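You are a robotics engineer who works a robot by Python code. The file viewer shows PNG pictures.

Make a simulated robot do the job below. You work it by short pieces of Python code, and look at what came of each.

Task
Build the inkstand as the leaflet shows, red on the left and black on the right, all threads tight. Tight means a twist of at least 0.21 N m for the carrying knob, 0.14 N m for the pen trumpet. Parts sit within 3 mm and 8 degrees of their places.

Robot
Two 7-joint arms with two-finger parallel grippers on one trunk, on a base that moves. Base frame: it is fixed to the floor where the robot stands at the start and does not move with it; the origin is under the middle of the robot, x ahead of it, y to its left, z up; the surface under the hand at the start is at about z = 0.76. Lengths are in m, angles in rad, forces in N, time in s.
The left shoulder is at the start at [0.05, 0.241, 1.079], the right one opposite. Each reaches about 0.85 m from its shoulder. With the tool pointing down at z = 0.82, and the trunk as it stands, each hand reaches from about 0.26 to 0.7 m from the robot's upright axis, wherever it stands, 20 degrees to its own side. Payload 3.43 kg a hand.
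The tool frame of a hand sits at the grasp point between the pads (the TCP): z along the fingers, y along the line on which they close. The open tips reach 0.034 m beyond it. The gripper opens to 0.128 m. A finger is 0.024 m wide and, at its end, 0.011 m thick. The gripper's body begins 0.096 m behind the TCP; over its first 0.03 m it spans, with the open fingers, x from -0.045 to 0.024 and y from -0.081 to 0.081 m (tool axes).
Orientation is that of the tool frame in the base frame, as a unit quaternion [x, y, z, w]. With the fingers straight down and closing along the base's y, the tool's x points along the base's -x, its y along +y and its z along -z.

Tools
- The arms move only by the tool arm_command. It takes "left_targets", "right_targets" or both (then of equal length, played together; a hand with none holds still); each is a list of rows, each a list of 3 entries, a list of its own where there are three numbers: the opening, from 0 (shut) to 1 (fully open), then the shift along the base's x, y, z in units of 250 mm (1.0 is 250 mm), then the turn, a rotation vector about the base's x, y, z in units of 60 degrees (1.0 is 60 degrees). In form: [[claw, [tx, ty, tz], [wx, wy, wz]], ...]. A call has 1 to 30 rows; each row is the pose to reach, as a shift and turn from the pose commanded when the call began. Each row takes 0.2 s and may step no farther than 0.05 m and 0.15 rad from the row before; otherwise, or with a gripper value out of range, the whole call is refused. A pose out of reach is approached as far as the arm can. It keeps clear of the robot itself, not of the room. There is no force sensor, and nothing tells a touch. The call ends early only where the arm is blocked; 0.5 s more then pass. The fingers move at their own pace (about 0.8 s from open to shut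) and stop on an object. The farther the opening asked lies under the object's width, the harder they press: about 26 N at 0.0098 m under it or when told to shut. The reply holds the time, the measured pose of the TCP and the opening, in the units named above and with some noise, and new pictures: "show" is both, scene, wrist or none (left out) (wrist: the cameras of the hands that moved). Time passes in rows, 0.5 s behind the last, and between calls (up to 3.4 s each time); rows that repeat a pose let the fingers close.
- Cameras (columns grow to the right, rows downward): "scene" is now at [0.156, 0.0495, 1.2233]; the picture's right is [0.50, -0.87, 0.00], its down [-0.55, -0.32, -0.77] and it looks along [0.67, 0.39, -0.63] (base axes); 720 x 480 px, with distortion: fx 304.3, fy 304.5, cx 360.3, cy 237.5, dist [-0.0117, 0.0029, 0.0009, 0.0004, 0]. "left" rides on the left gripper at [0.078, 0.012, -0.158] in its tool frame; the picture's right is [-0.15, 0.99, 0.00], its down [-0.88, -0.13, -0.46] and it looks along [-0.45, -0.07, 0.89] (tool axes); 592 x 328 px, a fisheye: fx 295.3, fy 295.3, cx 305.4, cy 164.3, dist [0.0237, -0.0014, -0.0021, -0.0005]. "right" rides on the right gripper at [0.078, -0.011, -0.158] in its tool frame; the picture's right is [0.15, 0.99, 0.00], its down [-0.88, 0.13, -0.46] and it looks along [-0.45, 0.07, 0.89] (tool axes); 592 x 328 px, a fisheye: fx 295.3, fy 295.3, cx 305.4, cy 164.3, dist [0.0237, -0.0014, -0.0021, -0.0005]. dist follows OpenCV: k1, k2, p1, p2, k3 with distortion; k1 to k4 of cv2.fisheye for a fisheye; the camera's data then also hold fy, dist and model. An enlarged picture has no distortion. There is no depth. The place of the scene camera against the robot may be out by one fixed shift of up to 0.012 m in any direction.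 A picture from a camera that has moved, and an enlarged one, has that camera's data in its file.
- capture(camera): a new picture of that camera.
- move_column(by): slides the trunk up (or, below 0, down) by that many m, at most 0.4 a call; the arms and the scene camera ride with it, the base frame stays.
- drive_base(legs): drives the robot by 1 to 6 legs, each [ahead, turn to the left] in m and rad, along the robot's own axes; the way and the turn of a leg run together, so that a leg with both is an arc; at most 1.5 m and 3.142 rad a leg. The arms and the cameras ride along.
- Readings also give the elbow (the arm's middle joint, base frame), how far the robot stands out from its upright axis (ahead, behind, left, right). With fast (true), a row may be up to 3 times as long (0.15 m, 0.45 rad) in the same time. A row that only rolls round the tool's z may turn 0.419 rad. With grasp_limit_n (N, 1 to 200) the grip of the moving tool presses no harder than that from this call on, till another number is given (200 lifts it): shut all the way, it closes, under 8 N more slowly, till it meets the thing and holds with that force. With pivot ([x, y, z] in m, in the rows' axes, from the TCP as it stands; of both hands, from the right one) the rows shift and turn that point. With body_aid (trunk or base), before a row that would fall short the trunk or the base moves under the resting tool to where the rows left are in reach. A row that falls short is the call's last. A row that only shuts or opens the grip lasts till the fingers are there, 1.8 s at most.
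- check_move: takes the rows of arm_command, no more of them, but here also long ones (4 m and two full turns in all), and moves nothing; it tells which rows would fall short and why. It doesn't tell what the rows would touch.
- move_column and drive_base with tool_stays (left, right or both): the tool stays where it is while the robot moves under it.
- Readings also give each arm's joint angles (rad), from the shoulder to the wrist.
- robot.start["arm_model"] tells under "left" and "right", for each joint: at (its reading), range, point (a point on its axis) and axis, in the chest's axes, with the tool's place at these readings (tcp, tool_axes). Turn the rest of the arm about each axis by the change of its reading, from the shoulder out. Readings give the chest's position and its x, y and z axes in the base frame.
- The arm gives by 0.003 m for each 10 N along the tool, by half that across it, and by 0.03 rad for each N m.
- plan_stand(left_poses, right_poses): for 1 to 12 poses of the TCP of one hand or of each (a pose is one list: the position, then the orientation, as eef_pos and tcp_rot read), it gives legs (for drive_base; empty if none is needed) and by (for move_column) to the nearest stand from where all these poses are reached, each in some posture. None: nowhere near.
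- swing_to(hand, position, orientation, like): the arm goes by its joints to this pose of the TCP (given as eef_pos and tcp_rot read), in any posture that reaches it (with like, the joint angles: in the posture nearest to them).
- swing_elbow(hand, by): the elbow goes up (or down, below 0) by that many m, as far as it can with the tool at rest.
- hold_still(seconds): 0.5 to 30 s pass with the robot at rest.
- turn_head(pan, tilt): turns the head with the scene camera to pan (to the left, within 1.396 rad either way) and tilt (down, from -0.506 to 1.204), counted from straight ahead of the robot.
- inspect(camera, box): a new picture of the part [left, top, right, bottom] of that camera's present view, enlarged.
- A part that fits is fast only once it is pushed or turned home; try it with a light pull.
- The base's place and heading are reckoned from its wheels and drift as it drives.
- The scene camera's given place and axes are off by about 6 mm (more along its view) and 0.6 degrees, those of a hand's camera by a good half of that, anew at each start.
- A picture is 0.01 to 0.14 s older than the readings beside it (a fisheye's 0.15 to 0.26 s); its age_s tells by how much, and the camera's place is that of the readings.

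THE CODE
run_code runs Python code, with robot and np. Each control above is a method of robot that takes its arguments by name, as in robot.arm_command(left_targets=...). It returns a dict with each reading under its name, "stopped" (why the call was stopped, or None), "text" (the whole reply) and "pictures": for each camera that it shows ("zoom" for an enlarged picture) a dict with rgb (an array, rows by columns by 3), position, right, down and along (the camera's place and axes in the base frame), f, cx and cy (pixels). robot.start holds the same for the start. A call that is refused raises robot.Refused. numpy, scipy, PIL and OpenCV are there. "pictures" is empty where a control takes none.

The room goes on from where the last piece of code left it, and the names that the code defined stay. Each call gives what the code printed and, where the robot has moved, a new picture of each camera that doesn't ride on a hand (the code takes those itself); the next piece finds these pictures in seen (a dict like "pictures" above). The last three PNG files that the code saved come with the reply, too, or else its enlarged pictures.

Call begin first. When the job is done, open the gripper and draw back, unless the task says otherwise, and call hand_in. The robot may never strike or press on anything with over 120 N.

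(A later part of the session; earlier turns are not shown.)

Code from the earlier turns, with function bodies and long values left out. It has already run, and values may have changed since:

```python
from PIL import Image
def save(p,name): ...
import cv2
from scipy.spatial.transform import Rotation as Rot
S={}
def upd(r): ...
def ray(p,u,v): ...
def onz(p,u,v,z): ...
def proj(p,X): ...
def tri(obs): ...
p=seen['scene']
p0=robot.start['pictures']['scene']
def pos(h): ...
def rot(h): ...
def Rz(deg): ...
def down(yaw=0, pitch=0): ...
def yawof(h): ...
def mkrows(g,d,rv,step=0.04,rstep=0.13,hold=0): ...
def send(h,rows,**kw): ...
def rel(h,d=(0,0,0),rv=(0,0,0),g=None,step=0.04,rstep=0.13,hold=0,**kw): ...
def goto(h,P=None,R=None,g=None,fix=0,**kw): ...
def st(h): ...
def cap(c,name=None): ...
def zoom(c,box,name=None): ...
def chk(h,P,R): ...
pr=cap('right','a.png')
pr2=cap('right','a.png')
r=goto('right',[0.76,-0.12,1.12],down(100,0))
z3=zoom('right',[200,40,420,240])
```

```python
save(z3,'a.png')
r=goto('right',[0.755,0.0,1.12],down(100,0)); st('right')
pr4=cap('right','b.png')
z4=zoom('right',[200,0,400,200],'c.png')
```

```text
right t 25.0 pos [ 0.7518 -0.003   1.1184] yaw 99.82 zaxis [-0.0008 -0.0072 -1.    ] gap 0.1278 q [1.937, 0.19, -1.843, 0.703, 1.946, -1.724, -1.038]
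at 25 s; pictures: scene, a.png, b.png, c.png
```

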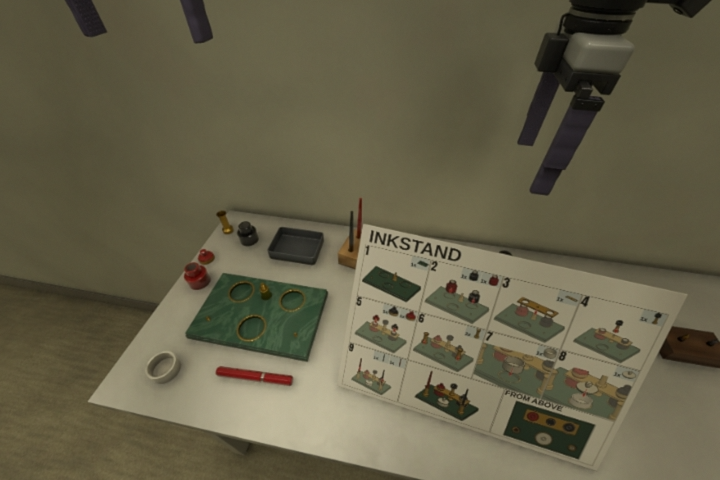

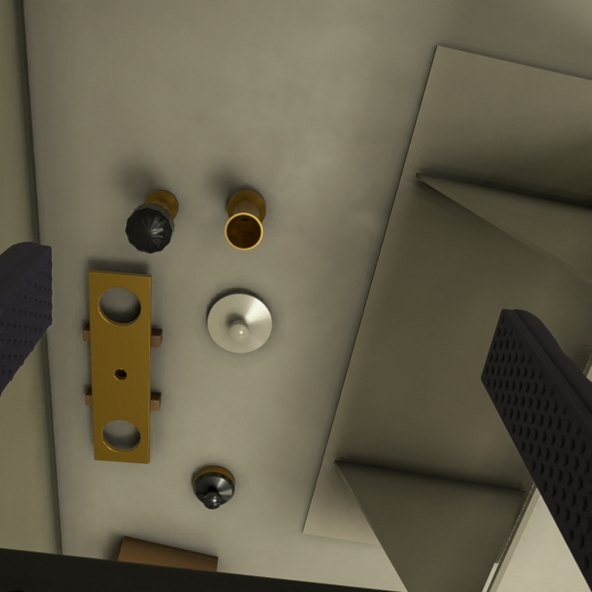

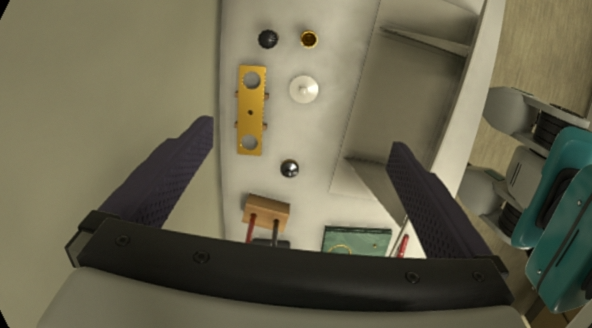

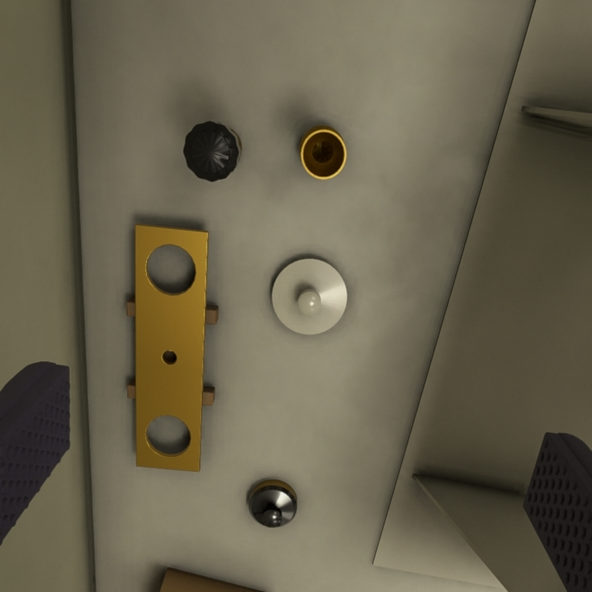

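```python
pts=dict(knobtop=((149,229),(211,151)),trtop=((244,231),(323,153)),wlidknob=((238,329),(310,300)),wlidrim=((239.5,322),(309.5,296)),yokehole=((120.5,374.5),(169.5,357.5)),
 y1=((89,271),(136,225)),y2=((151,276),(208,232)),y3=((95,460),(137,466)),y4=((149,463),(199,471)),blid=((212,500),(272,516)),foot=((304,532),(373,564)),rib=((336,461),(414,475)),rib2=((418,176),(524,109)))
for k,(a,b) in pts.items(): print(k,tri([(z3,*a),(z4,*b)]))
print('wall',onz(z4,70,0,0.76),onz(z4,95,590,0.76))
ps=seen['scene']
print(tri([(ps,363,225),(p,222,165),(p0,408,157)]),tri([(ps,686,294),(p,490,155)]))
```

```text
knobtop (array([ 0.8239, -0.0389,  0.8179]), [0.0006, 0.0006])
trtop (array([ 0.7645, -0.0573,  0.8167]), [0.0005, 0.0005])
wlidknob (array([0.7434, 0.0315, 0.7726]), [0.0007, 0.0007])
wlidrim (array([0.7432, 0.0322, 0.7572]), [0.0004, 0.0004])
yokehole (array([0.8213, 0.097 , 0.7771]), [0.0005, 0.0005])
y1 (array([0.8618, 0.0201, 0.7768]), [0.0002, 0.0002])
y2 (array([0.818 , 0.0107, 0.7733]), [0.0002, 0.0002])
y3 (array([0.824 , 0.1823, 0.7794]), [0.0013, 0.0013])
y4 (array([0.7803, 0.1757, 0.7725]), [0.0013, 0.0013])
blid (array([0.7188, 0.1934, 0.776 ]), [0.0012, 0.0012])
foot (array([0.6196, 0.2319, 0.7372]), [0.0019, 0.0019])
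rib (array([0.6195, 0.1428, 0.7402]), [0.0007, 0.0007])
rib2 (array([ 0.6528, -0.1174,  0.7508]), [0.0016, 0.0016])
wall [ 0.9267 -0.0862  0.76  ] [0.8361 0.313  0.76  ]
(array([0.5783, 0.2051, 1.0216]), [0.0006, 0.0027, 0.0023]) (array([ 0.6296, -0.2068,  1.016 ]), [0.0006, 0.0006])
at 25 s; pictures: none, as the robot has not moved
```

```python
def rob():
    x,y,h=S['robot x, y, heading']; return np.array([x,y,0]),h
def toR(P):
    o,h=rob(); return Rot.from_euler('z',-h).apply(np.array(P,float)-o)
def frR(P):
    o,h=rob(); return Rot.from_euler('z',h).apply(np.array(P,float))+o
print(tri([(ps,89,402),(p0,134,320)]))
for uv in [(89,402),(250,442),(395,478)]: print(toR(onz(ps,*uv,0.75)))
r=goto('right',frR([0.40,-0.25,1.15]),down(12,0)); st('right')
r=goto('left',frR([0.40,0.30,1.15]),down(12,0)); st('left')
print(S['stands out'],S['left_elbow'],S['right_elbow'])
```

```text
(array([0.2361, 0.573 , 0.7576]), [0.0008, 0.0008])
[0.2282 0.5184 0.75  ]
[0.2302 0.2141 0.75  ]
[ 0.231  -0.0211  0.75  ]
right t 27.7 pos [ 0.5663 -0.1323  1.1516] yaw 11.71 zaxis [ 0.0058  0.0026 -1.    ] gap 0.1278 q [2.435, 0.869, -2.04, 1.854, 2.131, -1.644, 0.881]
left t 29.2 pos [0.4487 0.4043 1.1487] yaw 12.17 zaxis [ 0.0097  0.0031 -0.9999] gap 0.1281 q [-0.656, 2.142, 1.04, 1.857, 2.073, -1.7, 0.763]
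[0.449, 0.28, 0.564, 0.537] [0.1856, 0.5421, 1.3352] [0.4124, -0.387, 1.3535]
at 29 s; pictures: scene
```

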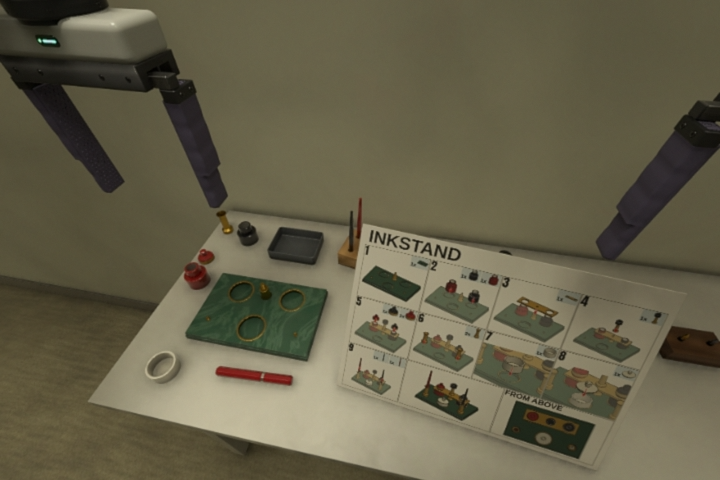

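```python
r=upd(robot.drive_base(legs=[[-0.2,0],[0,0.6],[0.248,0],[0,-0.6]])); print(r['text'])
r=upd(robot.turn_head(pan=0.2,tilt=0.8)); ps2=r['pictures']['scene']
```

```text
time: 35.8
left_eef_pos: [0.4276, 0.5315, 1.1499]
left_tcp_rot: [-0.096, 0.995, 0.002, 0.0]
left_finger_gap: 0.1281
left_joint angles: [-0.658, 2.147, 1.037, 1.848, 2.08, -1.705, 0.757]
left_elbow: [0.1676, 0.6776, 1.3357]
right_eef_pos: [0.5374, -0.0081, 1.151]
right_tcp_rot: [-0.094, 0.996, -0.001, 0.0]
right_finger_gap: 0.1278
right_joint angles: [2.429, 0.866, -2.037, 1.848, 2.131, -1.649, 0.878]
right_elbow: [0.3771, -0.2591, 1.3515]
trunk travel left (down, up): [-0.368, 0.033]
robot x, y, heading: [0.0975, 0.1603, 0.19]
stands out: [0.449, 0.28, 0.563, 0.537]
chest position: [0.0966, 0.1582, 1.1979]
chest axes: [[0.9819, 0.1894, 0.0], [-0.1894, 0.9819, 0.0002], [0.0001, -0.0002, 1.0]]
head pan, tilt: [0.199, 0.801]
at 37 s; pictures: scene
```

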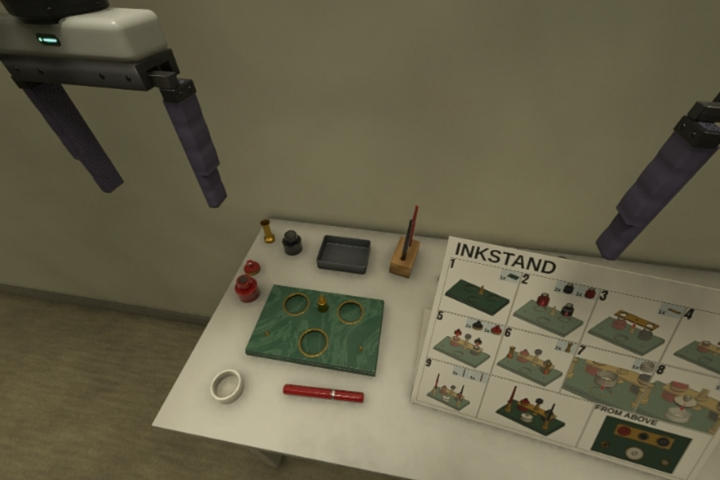

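```python
print(tri([(pr,375,58),(pr2,303,57)]), tri([(pr,358,150),(pr2,316,150)]))
for uv in [(153,425),(330,462)]: print(toR(onz(ps2,*uv,0.755)))
chk('left',frR([0.12,0.58,1.0]),down(11-90,15))
chk('left',frR([0.15,0.58,1.0]),down(11-90,0))
```

```text
(array([ 0.0135, -0.1197,  0.7676]), [0.0023, 0.0023]) (array([ 0.1014, -0.0555,  0.3939]), [0.0014, 0.0014])
[0.2147 0.3804 0.755 ]
[0.2258 0.0794 0.755 ]
every row is in reach
every row is in reach
at 37 s; pictures: scene
```

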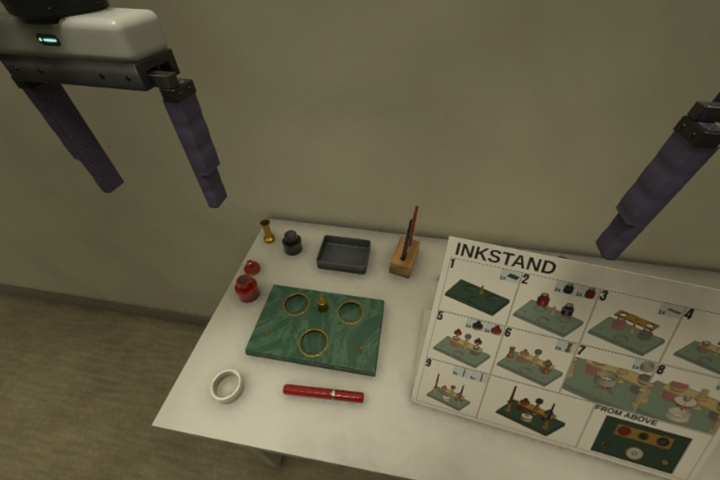

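```python
r=goto('left',frR([0.13,0.58,1.0]),down(11-90,15)); st('left')
pl2=cap('left','a.png')
im=pl2['rgb'].copy()
for a,c in ((0.1,(0,255,0)),(0.15,(255,255,0)),(0.2,(255,0,0))):
    for y in (0.12,):
        P=[frR([a,y,z]) for z in np.arange(0.3,1.0,0.05)]
        for q in proj(pl2,P): cv2.circle(im,(int(q[0]),int(q[1])),2,c,-1)
Image.fromarray(im).resize((1184,656)).save('a.png')
```

```text
left t 41.1 pos [0.1161 0.7536 1.0004] yaw -78.96 zaxis [ 0.0472 -0.2547 -0.9659] gap 0.1281 q [1.171, 2.285, -1.381, 1.805, 2.03, -1.524, -2.068]
at 41 s; pictures: scene, a.png
```

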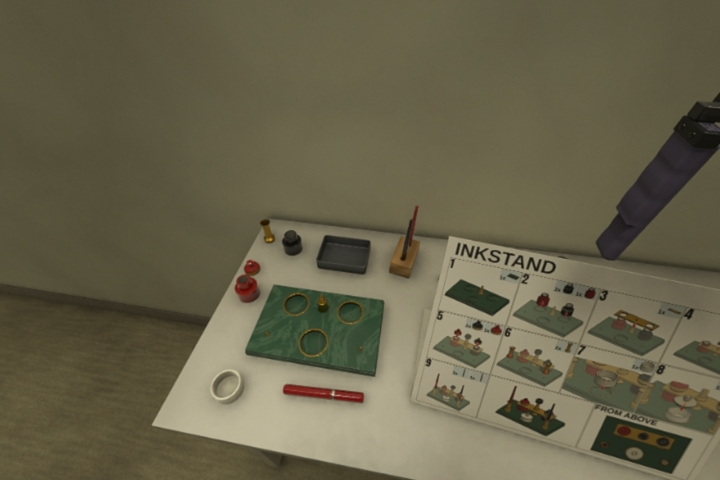

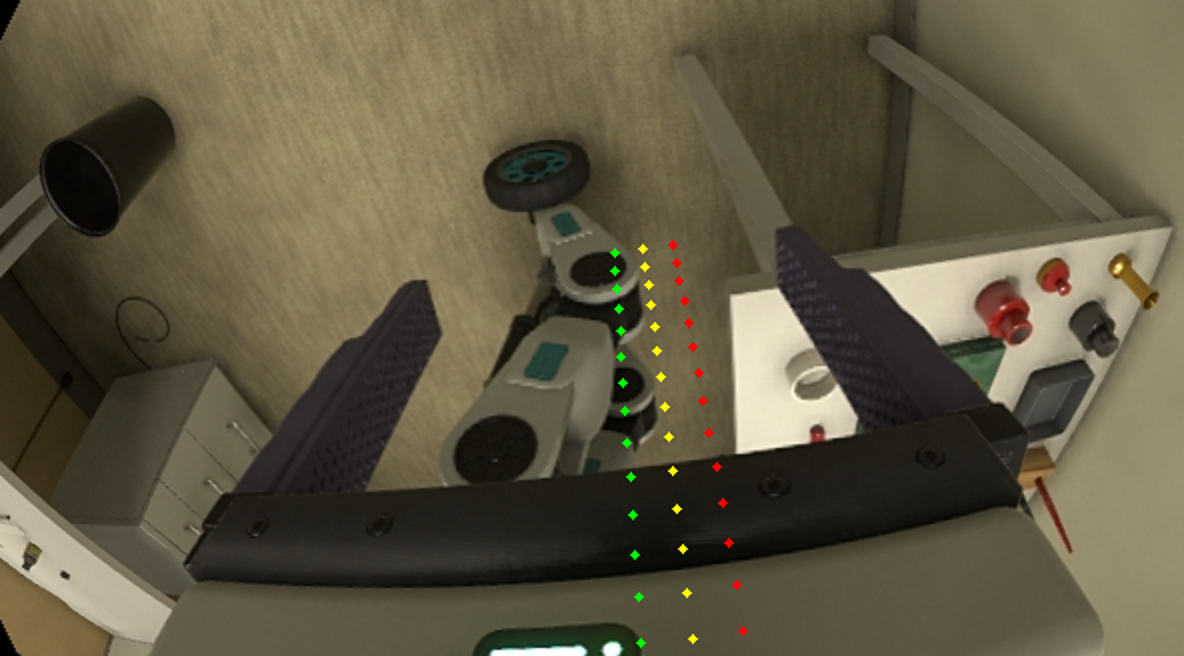

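```python
r=goto('left',frR([0.36,0.33,1.10]),down(11,0)); st('left')
r=upd(robot.drive_base(legs=[[0.0,0.03],[0.08,0]])); print(r['text'])
ps3=r['pictures']['scene']
for uv in [(153,425),(330,462)]: pass
```

```text
left t 44.4 pos [0.3878 0.5534 1.0992] yaw 11.02 zaxis [-0.0002  0.002  -1.    ] gap 0.1281 q [-0.222, 2.19, 0.393, 2.049, 2.159, -1.398, 0.621]
time: 46.1
left_eef_pos: [0.4528, 0.5787, 1.0972]
left_tcp_rot: [-0.108, 0.994, 0.0, 0.0]
left_finger_gap: 0.1281
left_joint angles: [-0.222, 2.187, 0.389, 2.047, 2.159, -1.4, 0.616]
left_elbow: [0.1712, 0.6767, 1.3717]
right_eef_pos: [0.6185, 0.0221, 1.1502]
right_tcp_rot: [-0.108, 0.994, -0.001, 0.0]
right_finger_gap: 0.1278
right_joint angles: [2.428, 0.866, -2.037, 1.85, 2.131, -1.648, 0.878]
right_elbow: [0.4662, -0.2337, 1.3516]
trunk travel left (down, up): [-0.369, 0.032]
robot x, y, heading: [0.1704, 0.1793, 0.218]
stands out: [0.45, 0.28, 0.565, 0.537]
chest position: [0.1715, 0.1772, 1.1978]
chest axes: [[0.9761, 0.2175, -0.0005], [-0.2175, 0.9761, 0.0], [0.0005, 0.0002, 1.0]]
head pan, tilt: [0.199, 0.801]
at 46 s; pictures: scene
```

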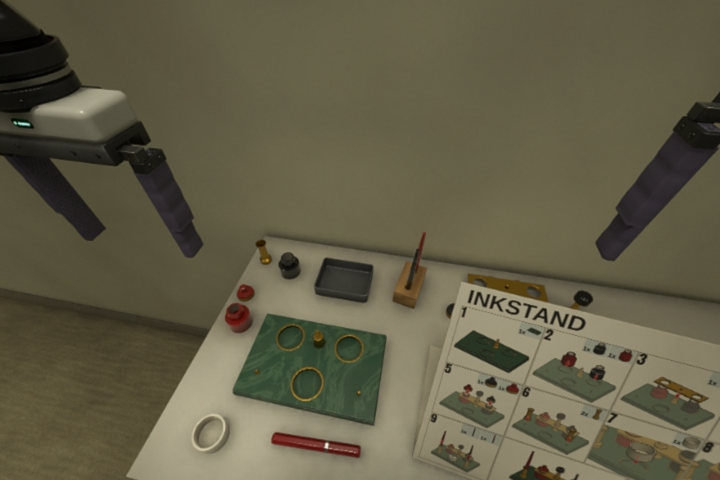

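```python
for n,uv in dict(stud=(319,340),red=(237,322),blk=(289,270),cup=(210,434)).items(): 
    P=onz(ps3,*uv,0.77); print(n,P,toR(P))
r=goto('left',[0.48,0.42,0.96],down(12,0)); st('left'); print(r['text'])
for i in range(5):
    r=upd(robot.hold_still(seconds=0.5)); q=robot.capture(camera='left'); pp=q['pictures']['left']
    print(S['left_eef_pos'],S['left_tcp_rot'],q.get('left_eef_pos'),pp['position'],pp['right'],pp['along'],S['chest position'])
save(pp,'a.png')
z=zoom('left',[190,10,420,240],'b.png')
```

```text
stud [0.5371 0.4118 0.77  ] [0.4083 0.1476 0.77  ]
red [0.5027 0.5825 0.77  ] [0.4116 0.3218 0.77  ]
blk [0.6583 0.5598 0.77  ] [0.5586 0.266  0.77  ]
cup [0.3293 0.4926 0.77  ] [0.2229 0.2715 0.77  ]
left t 47.8 pos [0.4785 0.4225 0.9607] yaw 12.06 zaxis [ 0.  0. -1.] gap 0.1281 q [-0.909, 2.489, 0.815, 2.206, 1.843, -1.038, 1.271]
time: 47.8
left_eef_pos: [0.4785, 0.4225, 0.9607]
left_tcp_rot: [-0.105, 0.994, 0.0, 0.0]
left_finger_gap: 0.1281
left_joint angles: [-0.909, 2.489, 0.815, 2.206, 1.843, -1.038, 1.271]
left_elbow: [0.3368, 0.6387, 1.3455]
right_eef_pos: [0.6183, 0.0222, 1.1505]
right_tcp_rot: [-0.109, 0.994, -0.001, 0.001]
right_finger_gap: 0.1278
right_joint angles: [2.428, 0.867, -2.039, 1.852, 2.129, -1.646, 0.878]
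right_elbow: [0.4669, -0.2373, 1.3538]
left joints allow a turn about the tool's z of: [4.189, -1.745]
trunk travel left (down, up): [-0.369, 0.032]
robot x, y, heading: [0.1708, 0.1794, 0.218]
stands out: [0.449, 0.28, 0.49, 0.537]
chest position: [0.1721, 0.1776, 1.1983]
chest axes: [[0.976, 0.2176, 0.0001], [-0.2176, 0.976, -0.0002], [-0.0002, 0.0001, 1.0]]
head pan, tilt: [0.199, 0.801]
[0.4786, 0.4226, 0.9608] [-0.104, 0.995, -0.001, 0.001] None [0.4014 0.4172 1.1196] [-0.064   0.998  -0.0002] [ 0.4549  0.0291 -0.8901] [0.1724, 0.1775, 1.1983]
[0.4787, 0.4226, 0.9609] [-0.105, 0.994, -0.001, 0.001] None [0.4014 0.4172 1.1197] [-0.0641  0.998  -0.0002] [ 0.455   0.0291 -0.89  ] [0.1723, 0.1775, 1.1983]
[0.4786, 0.4226, 0.9609] [-0.105, 0.994, -0.001, 0.001] None [0.4014 0.4172 1.1197] [-0.0641  0.998  -0.0002] [ 0.4549  0.0291 -0.89  ] [0.1723, 0.1775, 1.1983]
[0.4786, 0.4226, 0.9608] [-0.105, 0.994, -0.001, 0.001] None [0.4014 0.4172 1.1197] [-0.0641  0.998  -0.0002] [ 0.4549  0.0291 -0.8901] [0.1723, 0.1775, 1.1983]
[0.4786, 0.4226, 0.9608] [-0.104, 0.995, -0.001, 0.001] None [0.4014 0.4172 1.1197] [-0.064   0.998  -0.0002] [ 0.4549  0.0291 -0.8901] [0.1723, 0.1775, 1.1983]
at 50 s; pictures: scene, a.png, b.png
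```

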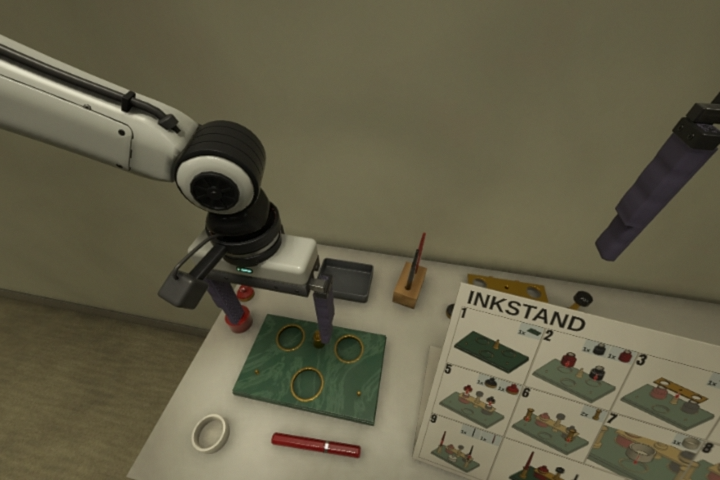

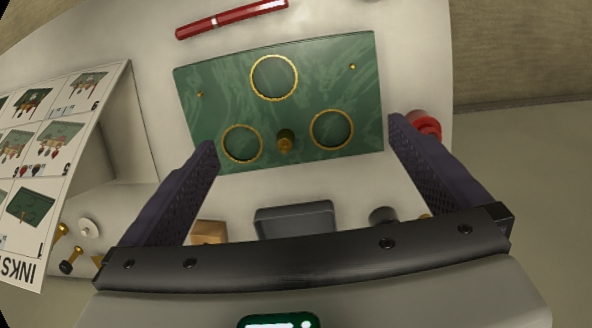

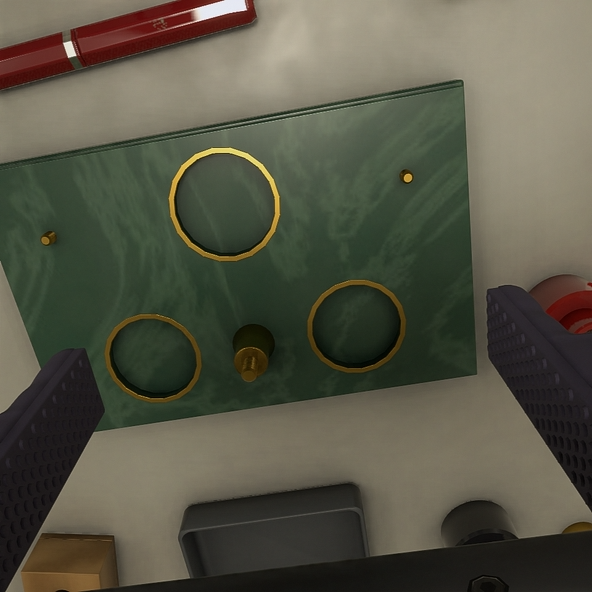

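```python
from scipy.optimize import least_squares
from scipy.ndimage import map_coordinates, gaussian_filter1d
def zoomat(c,P,rad,name=None,full=None):
    """enlarged picture around world point P, half-size rad (m)"""
    f=full if full is not None else cap(c)
    f=cor(f,c) if 'cor' in globals() else f
    q=proj(f,P)[0]; dist=np.linalg.norm(np.array(P)-f['position'])
    h=max(rad/dist*f['f'],20); H,W=f['rgb'].shape[:2]
    h=min(h,H/2)
    u=np.clip(q[0],h,W-h); v=np.clip(q[1],h,H-h)
    z=zoom(c,[u-h,v-h,u+h,v+h],name); z['cam']=c
    return z
def sample(p,X,img=None):
    q=proj(p,X.reshape(-1,3)); im=p['rgb'].astype(float) if img is None else img
    if im.ndim==2: return map_coordinates(im,[q[:,1],q[:,0]],order=1,cval=np.nan).reshape(X.shape[:-1])
    return np.stack([map_coordinates(im[...,k],[q[:,1],q[:,0]],order=1,cval=np.nan) for k in range(3)],-1).reshape(X.shape[:-1]+(3,))
def fitcirc(xy,r=None,sc=0.0002):
    c0=xy.mean(0); r0=np.linalg.norm(xy-c0,axis=1).mean()
    if r is None:
        s=least_squares(lambda a:np.linalg.norm(xy-a[:2],axis=1)-a[2],[*c0,r0],loss='cauchy',f_scale=sc,x_scale=1e-3); return s.x,s.fun
    s=least_squares(lambda a:np.linalg.norm(xy-a[:2],axis=1)-r,c0,loss='cauchy',f_scale=sc,x_scale=1e-3); return np.array([*s.x,r]),s.fun
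def ring(p,C,r0,w=0.008):
    im=p['rgb'].astype(float); Y=(im[...,0]-im[...,2])/(im.sum(-1)+30)
    Y=np.clip(Y,0,0.2); C=np.array(C,float)
    for it in range(2):
        th=np.linspace(0,2*np.pi,120,endpoint=False); rs=np.arange(r0-w,r0+w,0.0001)
        X=C+np.stack([np.outer(np.cos(th),rs),np.outer(np.sin(th),rs),np.zeros((len(th),len(rs)))],-1)
        v=sample(p,X,Y); g=-gaussian_filter1d(np.nan_to_num(v),3,axis=1,order=1); g[np.isnan(v).any(1)]=0
        k=g.argmax(1); ok=g.max(1)>0.006
        if ok.sum()<60: return None
        xy=X[np.arange(len(th)),k][ok][:,:2]
        a,res=fitcirc(xy); C[:2]=a[:2]; r0=a[2]; w=0.003
    return C,a[2],(np.abs(res)<0.0005).sum()
ZP=0.77
RC=[onz(z,224,204,ZP),onz(z,356,326,ZP),onz(z,153,357,ZP)]
for C,r0 in zip(RC,(0.032,0.03,0.03)): print(C,ring(z,C,r0))
```

```text
[0.4667 0.3835 0.77  ] (array([0.4678, 0.3836, 0.77  ]), np.float64(0.029248759250927465), np.int64(120))
[0.5288 0.4586 0.77  ] (array([0.5296, 0.4587, 0.77  ]), np.float64(0.028381765569005478), np.int64(120))
[0.5551 0.3439 0.77  ] (array([0.5565, 0.3437, 0.77  ]), np.float64(0.028301496293543223), np.int64(120))
at 50 s; pictures: none, as the robot has not moved
```

```python
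RC=[np.array([0.4678,0.3836,ZP]),np.array([0.5296,0.4587,ZP]),np.array([0.5565,0.3437,ZP])]
PC=np.mean(RC,0)
views={'left':[],'right':[]}
def calview(h,P,R):
    r=goto(h,P,R,hold=2)
    if 'out of reach' in r['text']: print('short',pos(h))
    upd(robot.hold_still(seconds=0.5))
    z=zoomat(h,PC,0.11); z['tcp']=pos(h); z['q']=S[h+'_tcp_rot']
    views[h].append(z)
    print(round(yawof(h)),[None if (o:=ring(z,C,0.0285)) is None else (o[0][:2].round(4).tolist(),round(o[1],4),int(o[2])) for C in RC])
def over(yaw,z,back=0.0,pitch=0,side=0):
    R=down(yaw,pitch); m=R.as_matrix()
    return PC-m[:,2]*(z-ZP)+m[:,0]*back+m[:,1]*side,R
for a in [(12,0.93,0.01),(12,1.03,0.05),(-35,0.95,0.02),(-80,0.95,0.01),(-120,0.98,0.0)]:
    calview('left',*over(*a))
st('left')
```

```text
12 [([0.4673, 0.3833], np.float64(0.0291), 101), ([0.5292, 0.4582], np.float64(0.0282), 120), ([0.5561, 0.3432], np.float64(0.0283), 120)]
12 [([0.4677, 0.3845], np.float64(0.0289), 120), ([0.5293, 0.459], np.float64(0.028), 120), ([0.556, 0.3447], np.float64(0.028), 120)]
-35 [([0.4623, 0.3817], np.float64(0.0291), 118), ([0.5242, 0.4567], np.float64(0.0281), 120), ([0.5509, 0.3417], np.float64(0.0282), 120)]
-80 [([0.4574, 0.3822], np.float64(0.0291), 120), ([0.5194, 0.4571], np.float64(0.028), 95), ([0.5459, 0.3424], np.float64(0.0282), 120)]
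-120 [None, None, None]
left t 60.7 pos [0.5184 0.3942 0.9814] yaw -120.15 zaxis [ 0.0007  0.0027 -1.    ] gap 0.1281 q [-1.101, 2.52, 1.1, 2.049, 1.836, -1.246, -1.021]
at 61 s; pictures: scene, 094_zoom.png, 098_zoom.png, 102_zoom.png
```

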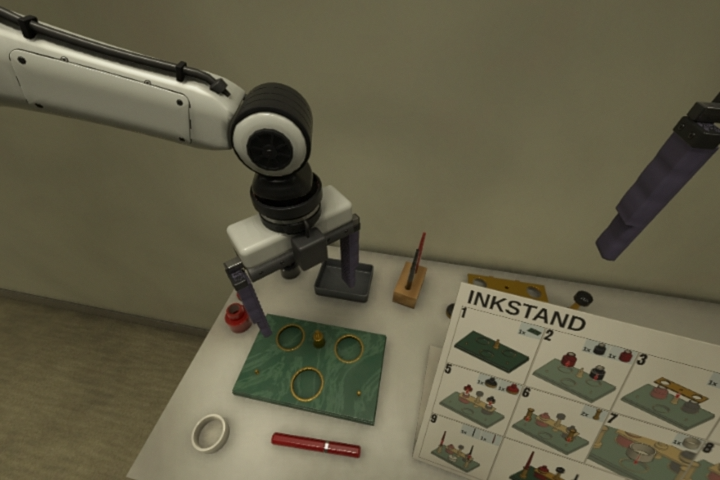

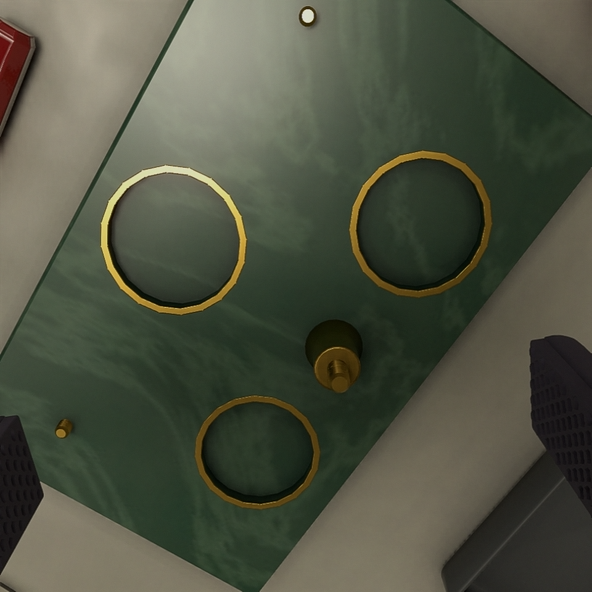

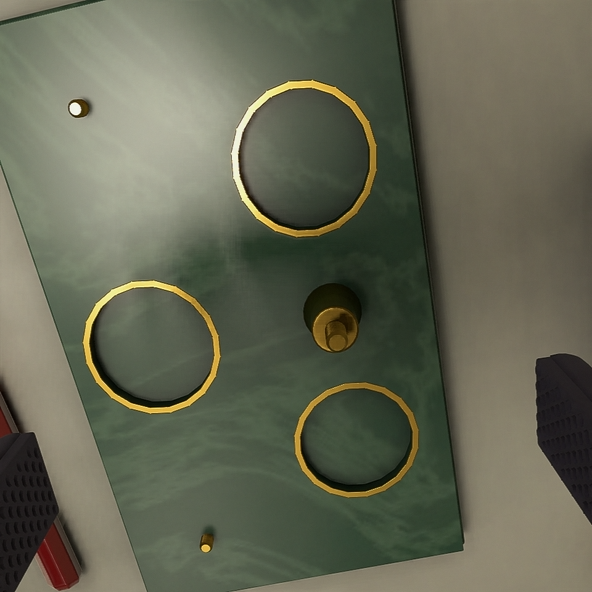

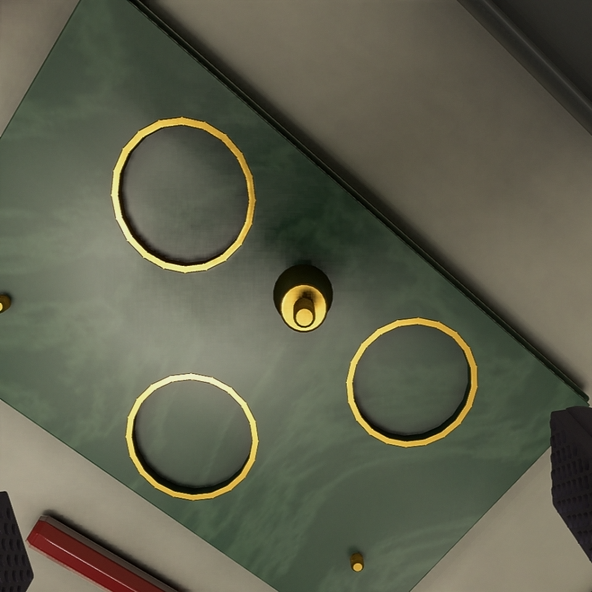

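```python
for a in [(-170,0.95,0.01),(-90,0.95,0.0,15),(-20,0.95,0.0,-15),(12,0.95,0.0,20),(70,0.96,0.01),(12,0.90,0.0)]:
    calview('left',*over(*a))
st('left')
CAL={}
def cor(p,c,cal=None):
    """picture with corrected camera pose; cal=(rotvec,shift) in camera axes"""
    if p.get('cor'): return p
    cal=CAL.get(c) if cal is None else cal
    if cal is None: return p
    M=np.stack([p['right'],p['down'],p['along']],1)
    U,_,V=np.linalg.svd(M); M=U@V
    M2=M@Rot.from_rotvec(cal[:3]).as_matrix()
    q=dict(p); q['raw']=(np.array(p['position']),M); q['position']=np.array(p['position'])+M@cal[3:6]
    q['right'],q['down'],q['along']=M2.T; q['cor']=True
    return q
def calib(h,cal0,RCs,vs=None):
    vs=views[h] if vs is None else vs
    cal=cal0.copy(); RCs=np.array(RCs)
    for it in range(3):
        obs=[]
        for i,z in enumerate(vs):
            zc=cor(z,h,cal)
            for j,C in enumerate(RCs):
                o=ring(zc,C,0.0285)
                if o is not None and o[2]>90: obs.append((i,j,proj(zc,o[0])[0]))
        def f(a):
            Cs=np.c_[a[6:12].reshape(3,2),np.ones(3)*a[12]]; out=[]
            for i,j,uv in obs:
                out.append((onz(cor(vs[i],h,a[:6]),*uv,a[12])-Cs[j])[:2])
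            return np.r_[np.concatenate(out),a[:3]*0.0002/0.01,a[3:6]*0.0002/0.005]
        s=least_squares(f,np.r_[cal,RCs[:,:2].ravel(),RCs[0,2]],x_scale=1e-3,loss='soft_l1',f_scale=0.0004)
        cal=s.x[:6]; RCs=np.c_[s.x[6:12].reshape(3,2),np.ones(3)*s.x[12]]
        print(len(obs),'rms mm',np.sqrt((s.fun[:-6]**2).mean())*1000,cal,RCs.ravel())
    res=s.fun[:-6].reshape(-1,2)*1000
    for i in range(len(vs)): print(i,[res[k].round(2).tolist() for k,o in enumerate(obs) if o[0]==i])
    return cal,RCs
calL,RCL=calib('left',np.zeros(6),RC)
```

```text
-170 [None, None, None]
-90 [None, None, None]
short [0.5405 0.4099 0.9442]
-52 [([0.4583, 0.3796], np.float64(0.0292), 116), ([0.5221, 0.4552], np.float64(0.0267), 74), ([0.5473, 0.3397], np.float64(0.0283), 120)]
short [0.4622 0.3825 0.9417]
9 [([0.4709, 0.3847], np.float64(0.0293), 120), ([0.533, 0.4599], np.float64(0.0283), 120), ([0.5602, 0.3443], np.float64(0.0284), 120)]
70 [([0.4667, 0.39], np.float64(0.0291), 93), ([0.5287, 0.465], np.float64(0.0282), 120), ([0.5555, 0.35], np.float64(0.0282), 120)]
short [0.516  0.3914 0.9341]
45 [([0.4692, 0.3899], np.float64(0.0277), 68), ([0.5296, 0.4643], np.float64(0.0282), 120), ([0.5563, 0.3496], np.float64(0.0281), 120)]
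left t 76.0 pos [0.5161 0.3915 0.9343] yaw 44.67 zaxis [-0.0014 -0.0071 -1.    ] gap 0.1281 q [-1.162, 2.559, 1.012, 2.051, 1.745, -1.134, 1.895]
22 rms mm 0.569186101673442 [ 0.0009 -0.0015  0.0066  0.0039 -0.0017  0.0024] [0.4638 0.3882 0.783  0.5233 0.4595 0.783  0.548  0.3497 0.783 ]
31 rms mm 0.6120188053891924 [ 0.0072 -0.0027  0.0147  0.0038  0.0023 -0.0073] [0.4619 0.3885 0.7834 0.5237 0.4612 0.7834 0.5481 0.3483 0.7834]
31 rms mm 0.6138175963914445 [ 0.0072 -0.0025  0.0145  0.0038  0.0023 -0.0072] [0.4619 0.3885 0.7834 0.5236 0.4612 0.7834 0.5481 0.3483 0.7834]
0 [[0.72, -0.71], [0.73, -0.84], [0.79, -0.89]]
1 [[0.16, 0.12], [0.05, -0.11], [0.01, 0.01]]
2 [[-0.14, 0.82], [-0.02, 0.8], [-0.15, 0.82]]
3 [[0.41, 0.48], [0.42, 0.2], [0.35, 0.42]]
4 [[-1.13, -0.34], [-1.3, -0.42], [-1.02, -0.44]]
5 [[0.37, 0.85], [0.06, 0.58], [0.09, 0.7]]
6 [[0.33, -0.22], [0.09, -0.76], [0.27, -0.37]]
7 [[-0.48, -0.31], [-0.19, -0.4]]
8 [[-0.23, 0.2], [-0.47, 0.2], [-0.66, 0.18]]
9 [[-0.44, -0.37], [-0.31, -0.58], [-0.07, -0.71]]
10 [[0.11, 1.77], [0.15, 1.94]]
at 76 s; pictures: scene, 119_zoom.png, 123_zoom.png, 127_zoom.png
```

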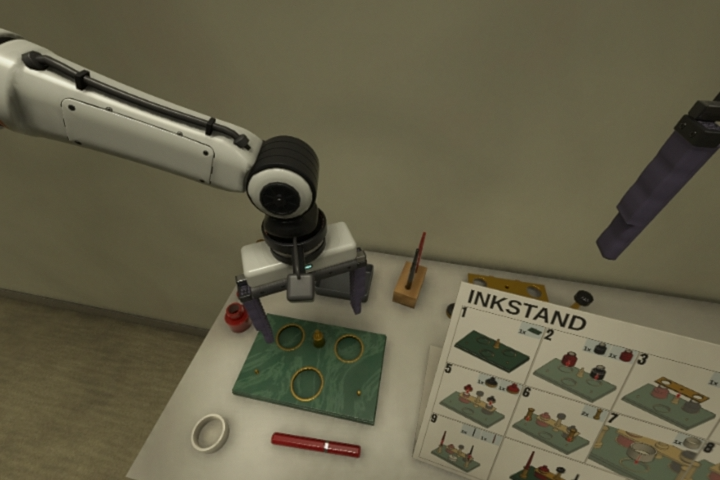

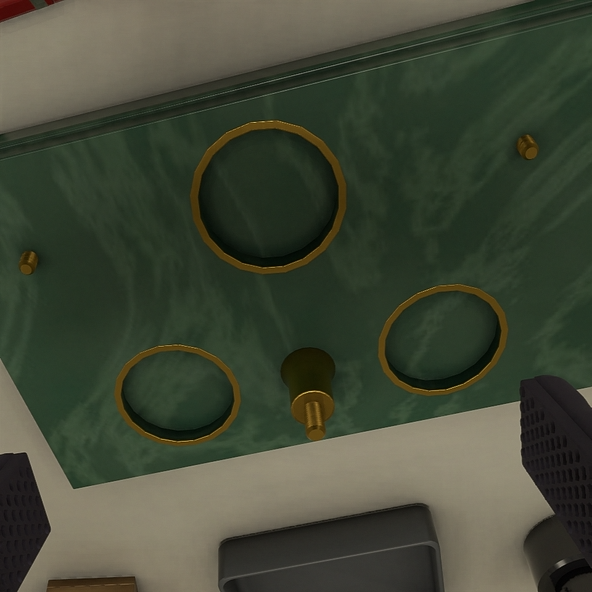

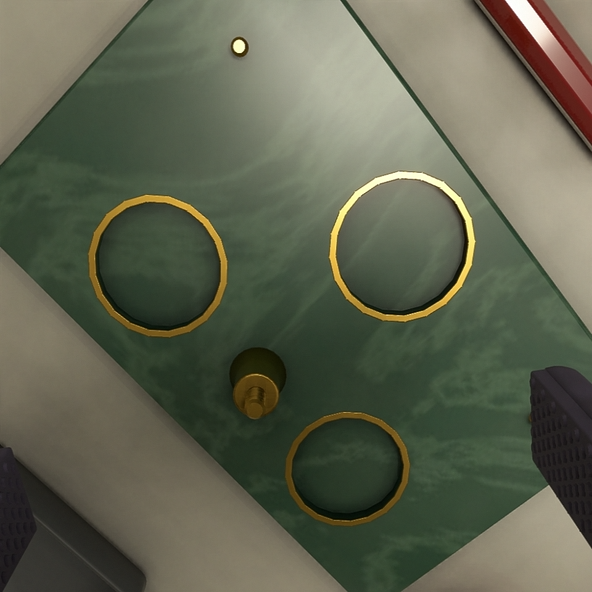

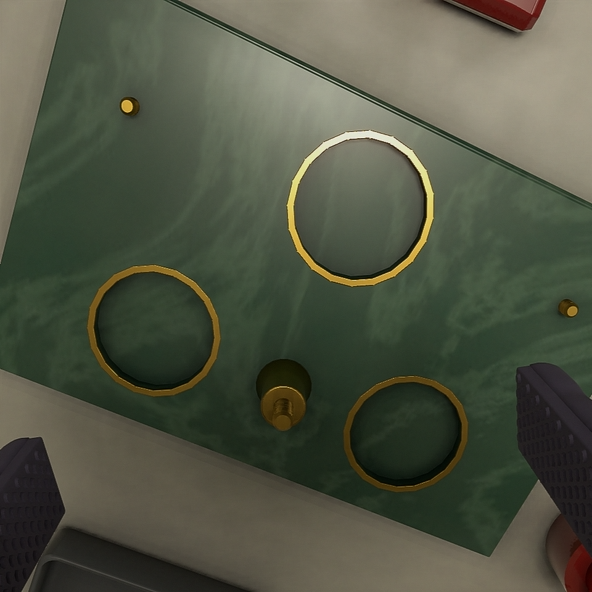

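```python
r=goto('left',[0.45,0.47,0.97],down(12,0),rstep=0.1); st('left')
r=upd(robot.swing_elbow(hand='left',by=-0.12)); st('left'); print(S['left_elbow'])
r=goto('left',[0.45,0.47,0.97],down(12,0)); st('left')
fo1=zoom('left',[170,120,250,200],'a.png'); fo2=zoom('left',[365,95,445,175],'b.png')
rel('left',g=0.15,hold=4); st('left')
fc=zoom('left',[255,95,355,195],'c.png')
```

```text
left t 77.7 pos [0.4486 0.47   0.9702] yaw 11.59 zaxis [ 0.0062 -0.0014 -1.    ] gap 0.1281 q [-0.885, 2.218, 0.826, 2.309, 1.759, -1.187, 1.183]
left t 78.8 pos [0.4488 0.47   0.9685] yaw 11.82 zaxis [ 0.004   0.0004 -1.    ] gap 0.1281 q [-1.11, 2.128, 1.093, 2.307, 1.691, -1.353, 1.21]
[0.273, 0.7101, 1.265]
left t 79.4 pos [0.4504 0.4706 0.9703] yaw 11.82 zaxis [ 0.0038  0.0024 -1.    ] gap 0.1281 q [-1.107, 2.133, 1.093, 2.3, 1.698, -1.354, 1.204]
left t 82.3 pos [0.4502 0.4707 0.9704] yaw 12.17 zaxis [ 0.004   0.0004 -1.    ] gap 0.0193 q [-1.105, 2.133, 1.093, 2.3, 1.698, -1.354, 1.211]
at 82 s; pictures: scene, a.png, b.png, c.png
```

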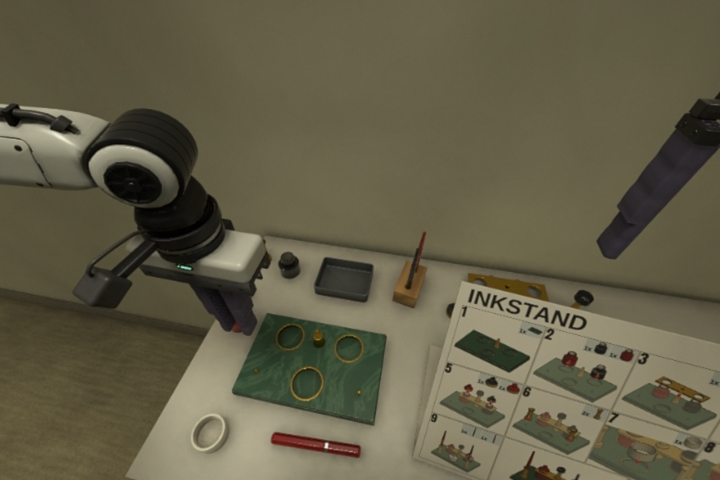

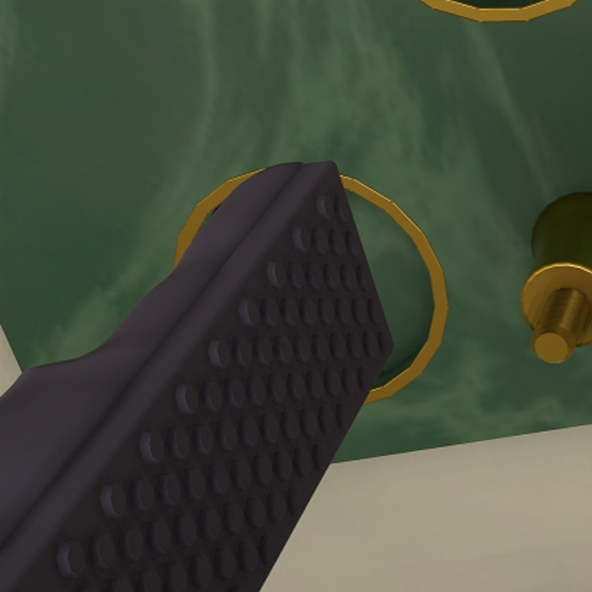

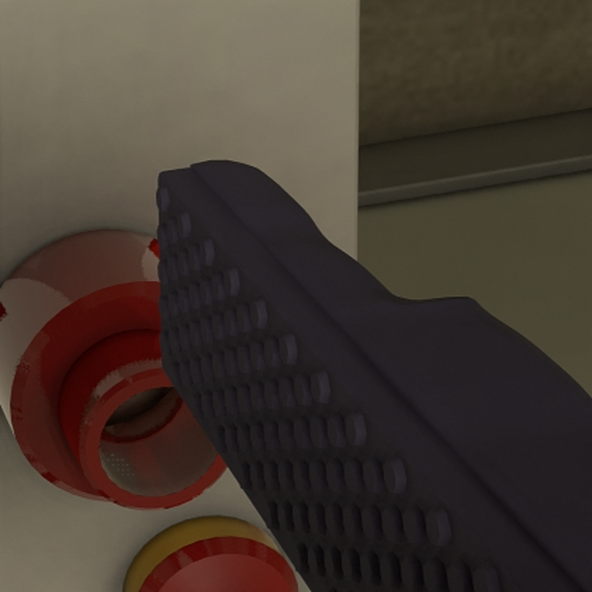

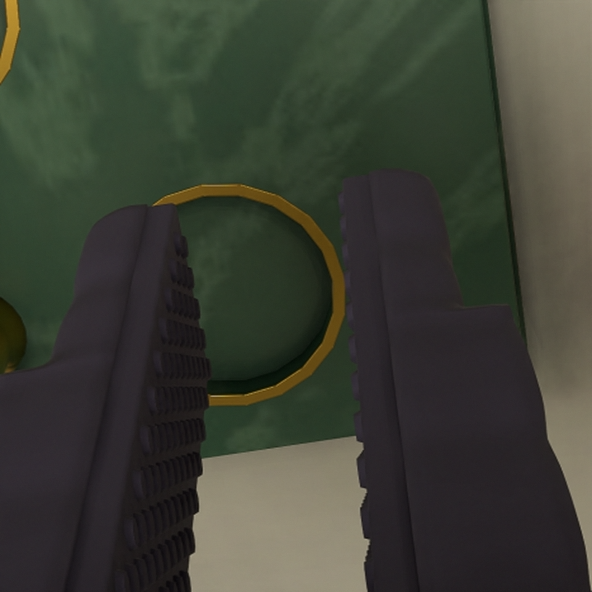

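```python
def camM(p):
    if 'raw' in p: return p['raw']
    M=np.stack([p['right'],p['down'],p['along']],1); U,_,V=np.linalg.svd(M); return np.array(p['position']),U@V
MOUNT={}
def estmount(h):
    Rs=[];ts=[]
    for z in views[h]:
        o,M=camM(z); T=Rot.from_quat(z['q']).as_matrix(); Rs.append(T.T@M)
    Rm=Rot.from_matrix(Rs).mean().as_matrix()
    for z in views[h]:
        o,M=camM(z); T=M@Rm.T; ts.append(T.T@(o-z['tcp']))
    print(Rm,np.mean(ts,0),np.std(ts,0)); MOUNT[h]=(Rm,np.mean(ts,0))
estmount('left')
def toolpose(p,h):
    o,M=camM(p); Rm,t=MOUNT[h]; T=M@Rm.T; return o-T@t,T
def intool(p,h):
    """same picture with camera pose expressed in the tool frame"""
    o,T=toolpose(p,h); q=dict(p); q['position']=T.T@(np.array(p['position'])-o)
    for k in('right','down','along'): q[k]=T.T@np.array(p[k])
    return q
def onplane(p,u,v,ax,val):
    o,d=ray(p,u,v); return o+d*(val-o[ax])/d[ax]
fp=[(fo1,333,161,-0.064),(fo1,393,355,-0.064),(fo2,160,172,0.064),(fo2,162,362,0.064),(fc,177,204,-0.0097),(fc,345,178,0.0097)]
for cal in (np.zeros(6),calL):
    for p_,u,v,y in fp: print(onplane(intool(cor(p_,'left',cal),'left'),u,v,2,0.034),y)
    print()
```

```text
[[-0.1462 -0.8804 -0.4512]
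 [ 0.9893 -0.1302 -0.0663]
 [-0.0004 -0.4561  0.89  ]] [ 0.0774  0.011  -0.1583] [0.0012 0.001  0.0009]
[ 0.0093 -0.0665  0.034 ] -0.064
[-0.0143 -0.0667  0.034 ] -0.064
[0.0101 0.0592 0.034 ] 0.064
[-0.0117  0.0591  0.034 ] 0.064
[ 0.0095 -0.0135  0.034 ] -0.0097
[0.0098 0.0067 0.034 ] 0.0097

[ 0.0101 -0.0652  0.034 ] -0.064
[-0.0142 -0.0657  0.034 ] -0.064
[0.0088 0.065  0.034 ] 0.064
[-0.0138  0.0645  0.034 ] 0.064
[ 0.0095 -0.0104  0.034 ] -0.0097
[0.0094 0.0106 0.034 ] 0.0097
at 82 s; pictures: none, as the robot has not moved
```

```python
for z in views['left']:
    o,T=toolpose(z,'left'); print((o-z['tcp'])*1000,(T.T@(o-z['tcp']))*1000,(Rot.from_matrix(T)*Rot.from_quat(z['q']).inv()).as_rotvec()*1000, z['tcp'])
```

```text
[ 0.2496 -1.2264  0.7078] [ 0.0106 -1.2536 -0.704 ] [-1.048   0.8207  1.435 ] [0.5086 0.3931 0.9289]
[ 2.609  -0.0879 -1.1711] [-2.5385 -0.6343  1.1573] [-0.351  -1.2049 -0.5618] [0.4682 0.3841 1.0318]
[ 0.6657  1.3111 -0.1397] [0.2006 1.4568 0.1379] [ 2.6377 -0.1735  0.9209] [0.5024 0.4051 0.9505]
[0.8925 1.1925 0.2348] [ 1.0198  1.0853 -0.2365] [-1.7064  2.4783 -0.5842] [0.5179 0.4053 0.9486]
[-0.0265  0.9068 -0.2882] [ 0.7711 -0.4762  0.2911] [0.3752 2.5336 1.665 ] [0.5184 0.3942 0.9814]
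[ 1.2719  0.7311 -0.0961] [ 1.381  -0.4949  0.0968] [ 0.443  -1.2979 -0.488 ] [0.5268 0.3974 0.9491]
[ 1.2264 -0.7651 -0.3047] [-0.6585  1.2287  0.4886] [ 1.0336 -2.0939  1.6877] [0.5177 0.4422 0.943 ]
[-0.3882 -0.0141  1.8283] [ 0.2632 -0.46   -1.7924] [-1.9558 -0.4491 -0.3126] [0.5404 0.4099 0.9441]
[ 0.5901  0.2868 -1.4274] [-0.1316  0.1816  1.5549] [ 1.3752  3.2752 -0.9881] [0.4623 0.3824 0.9416]
[ 0.8334 -1.7649  1.2448] [ 1.3712 -1.395  -1.238 ] [-0.4052 -1.8161 -0.3105] [0.5155 0.388  0.959 ]
[ 0.6671  1.7273 -0.2509] [-1.6887  0.7616  0.2443] [ 4.0366  0.5686 -1.1409] [0.5161 0.3915 0.9343]
at 82 s; pictures: none, as the robot has not moved
```

```python
CAL['left']=calL
AM=robot.start['arm_model']
def fk(h,q=None):
    m=AM[h]; q=np.array(S[h+'_joint angles'] if q is None else q)
    Rr=np.eye(3); t=np.zeros(3); pts=[]
    for i in range(7):
        pnt=np.array(m['point'][i]); ax=np.array(m['axis'][i]); ax/=np.linalg.norm(ax)
        pts.append(Rr@pnt+t)
        Ri=Rot.from_rotvec(ax*(q[i]-m['at'][i])).as_matrix()
        t=Rr@(pnt-Ri@pnt)+t; Rr=Rr@Ri
    pts.append(Rr@np.array(m['tcp'])+t)
    C=np.array(S['chest axes']).T; c=np.array(S['chest position'])
    return np.array(pts)@C.T+c, C@Rr@np.array(m['tool_axes']).T
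LT=(np.array([0.578,0.205,1.02]),np.array([0.63,-0.207,1.02]))
def segd(a,b,c,d):
    t=np.linspace(0,1,41)[:,None]; A=a+(b-a)*t; B=c+(d-c)*t
    return np.linalg.norm(A[:,None]-B[None],axis=2).min()
def clear(h):
    P,T=fk(h); return dict(upper=round(segd(P[1],P[3],*LT),3),fore=round(segd(P[3],P[5],*LT),3),hand=round(segd(P[5],P[7],*LT),3),elbow=P[3].round(3).tolist())
goto('left',frR([0.30,0.50,1.02]),down(12,0),g=1.0); st('left'); print(fk('left')[0][-1])
print(clear('right'))
chk('right',[0.50,0.38,1.10],down(60,0))
goto('right',[0.50,0.38,1.10],down(60,0)); st('right'); print(clear('right'))
```

```text
left t 84.4 pos [0.3561 0.7323 1.02  ] yaw 11.82 zaxis [ 0.0004 -0.004  -1.    ] gap 0.1282 q [-0.688, 1.333, 1.025, 1.988, 1.531, -1.936, 0.213]
[0.3562 0.732  1.0207]
{'upper': np.float64(0.359), 'fore': np.float64(0.359), 'hand': np.float64(0.133), 'elbow': [0.466, -0.235, 1.356]}
every row is in reach
right t 86.8 pos [0.498  0.3807 1.1024] yaw 60.10 zaxis [-0.0025 -0.0037 -1.    ] gap 0.1278 q [2.14, -0.183, -1.735, 1.326, 2.187, -1.473, 0.602]
{'upper': np.float64(0.33), 'fore': np.float64(0.338), 'hand': np.float64(0.209), 'elbow': [0.508, 0.081, 1.358]}
at 87 s; pictures: scene
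```

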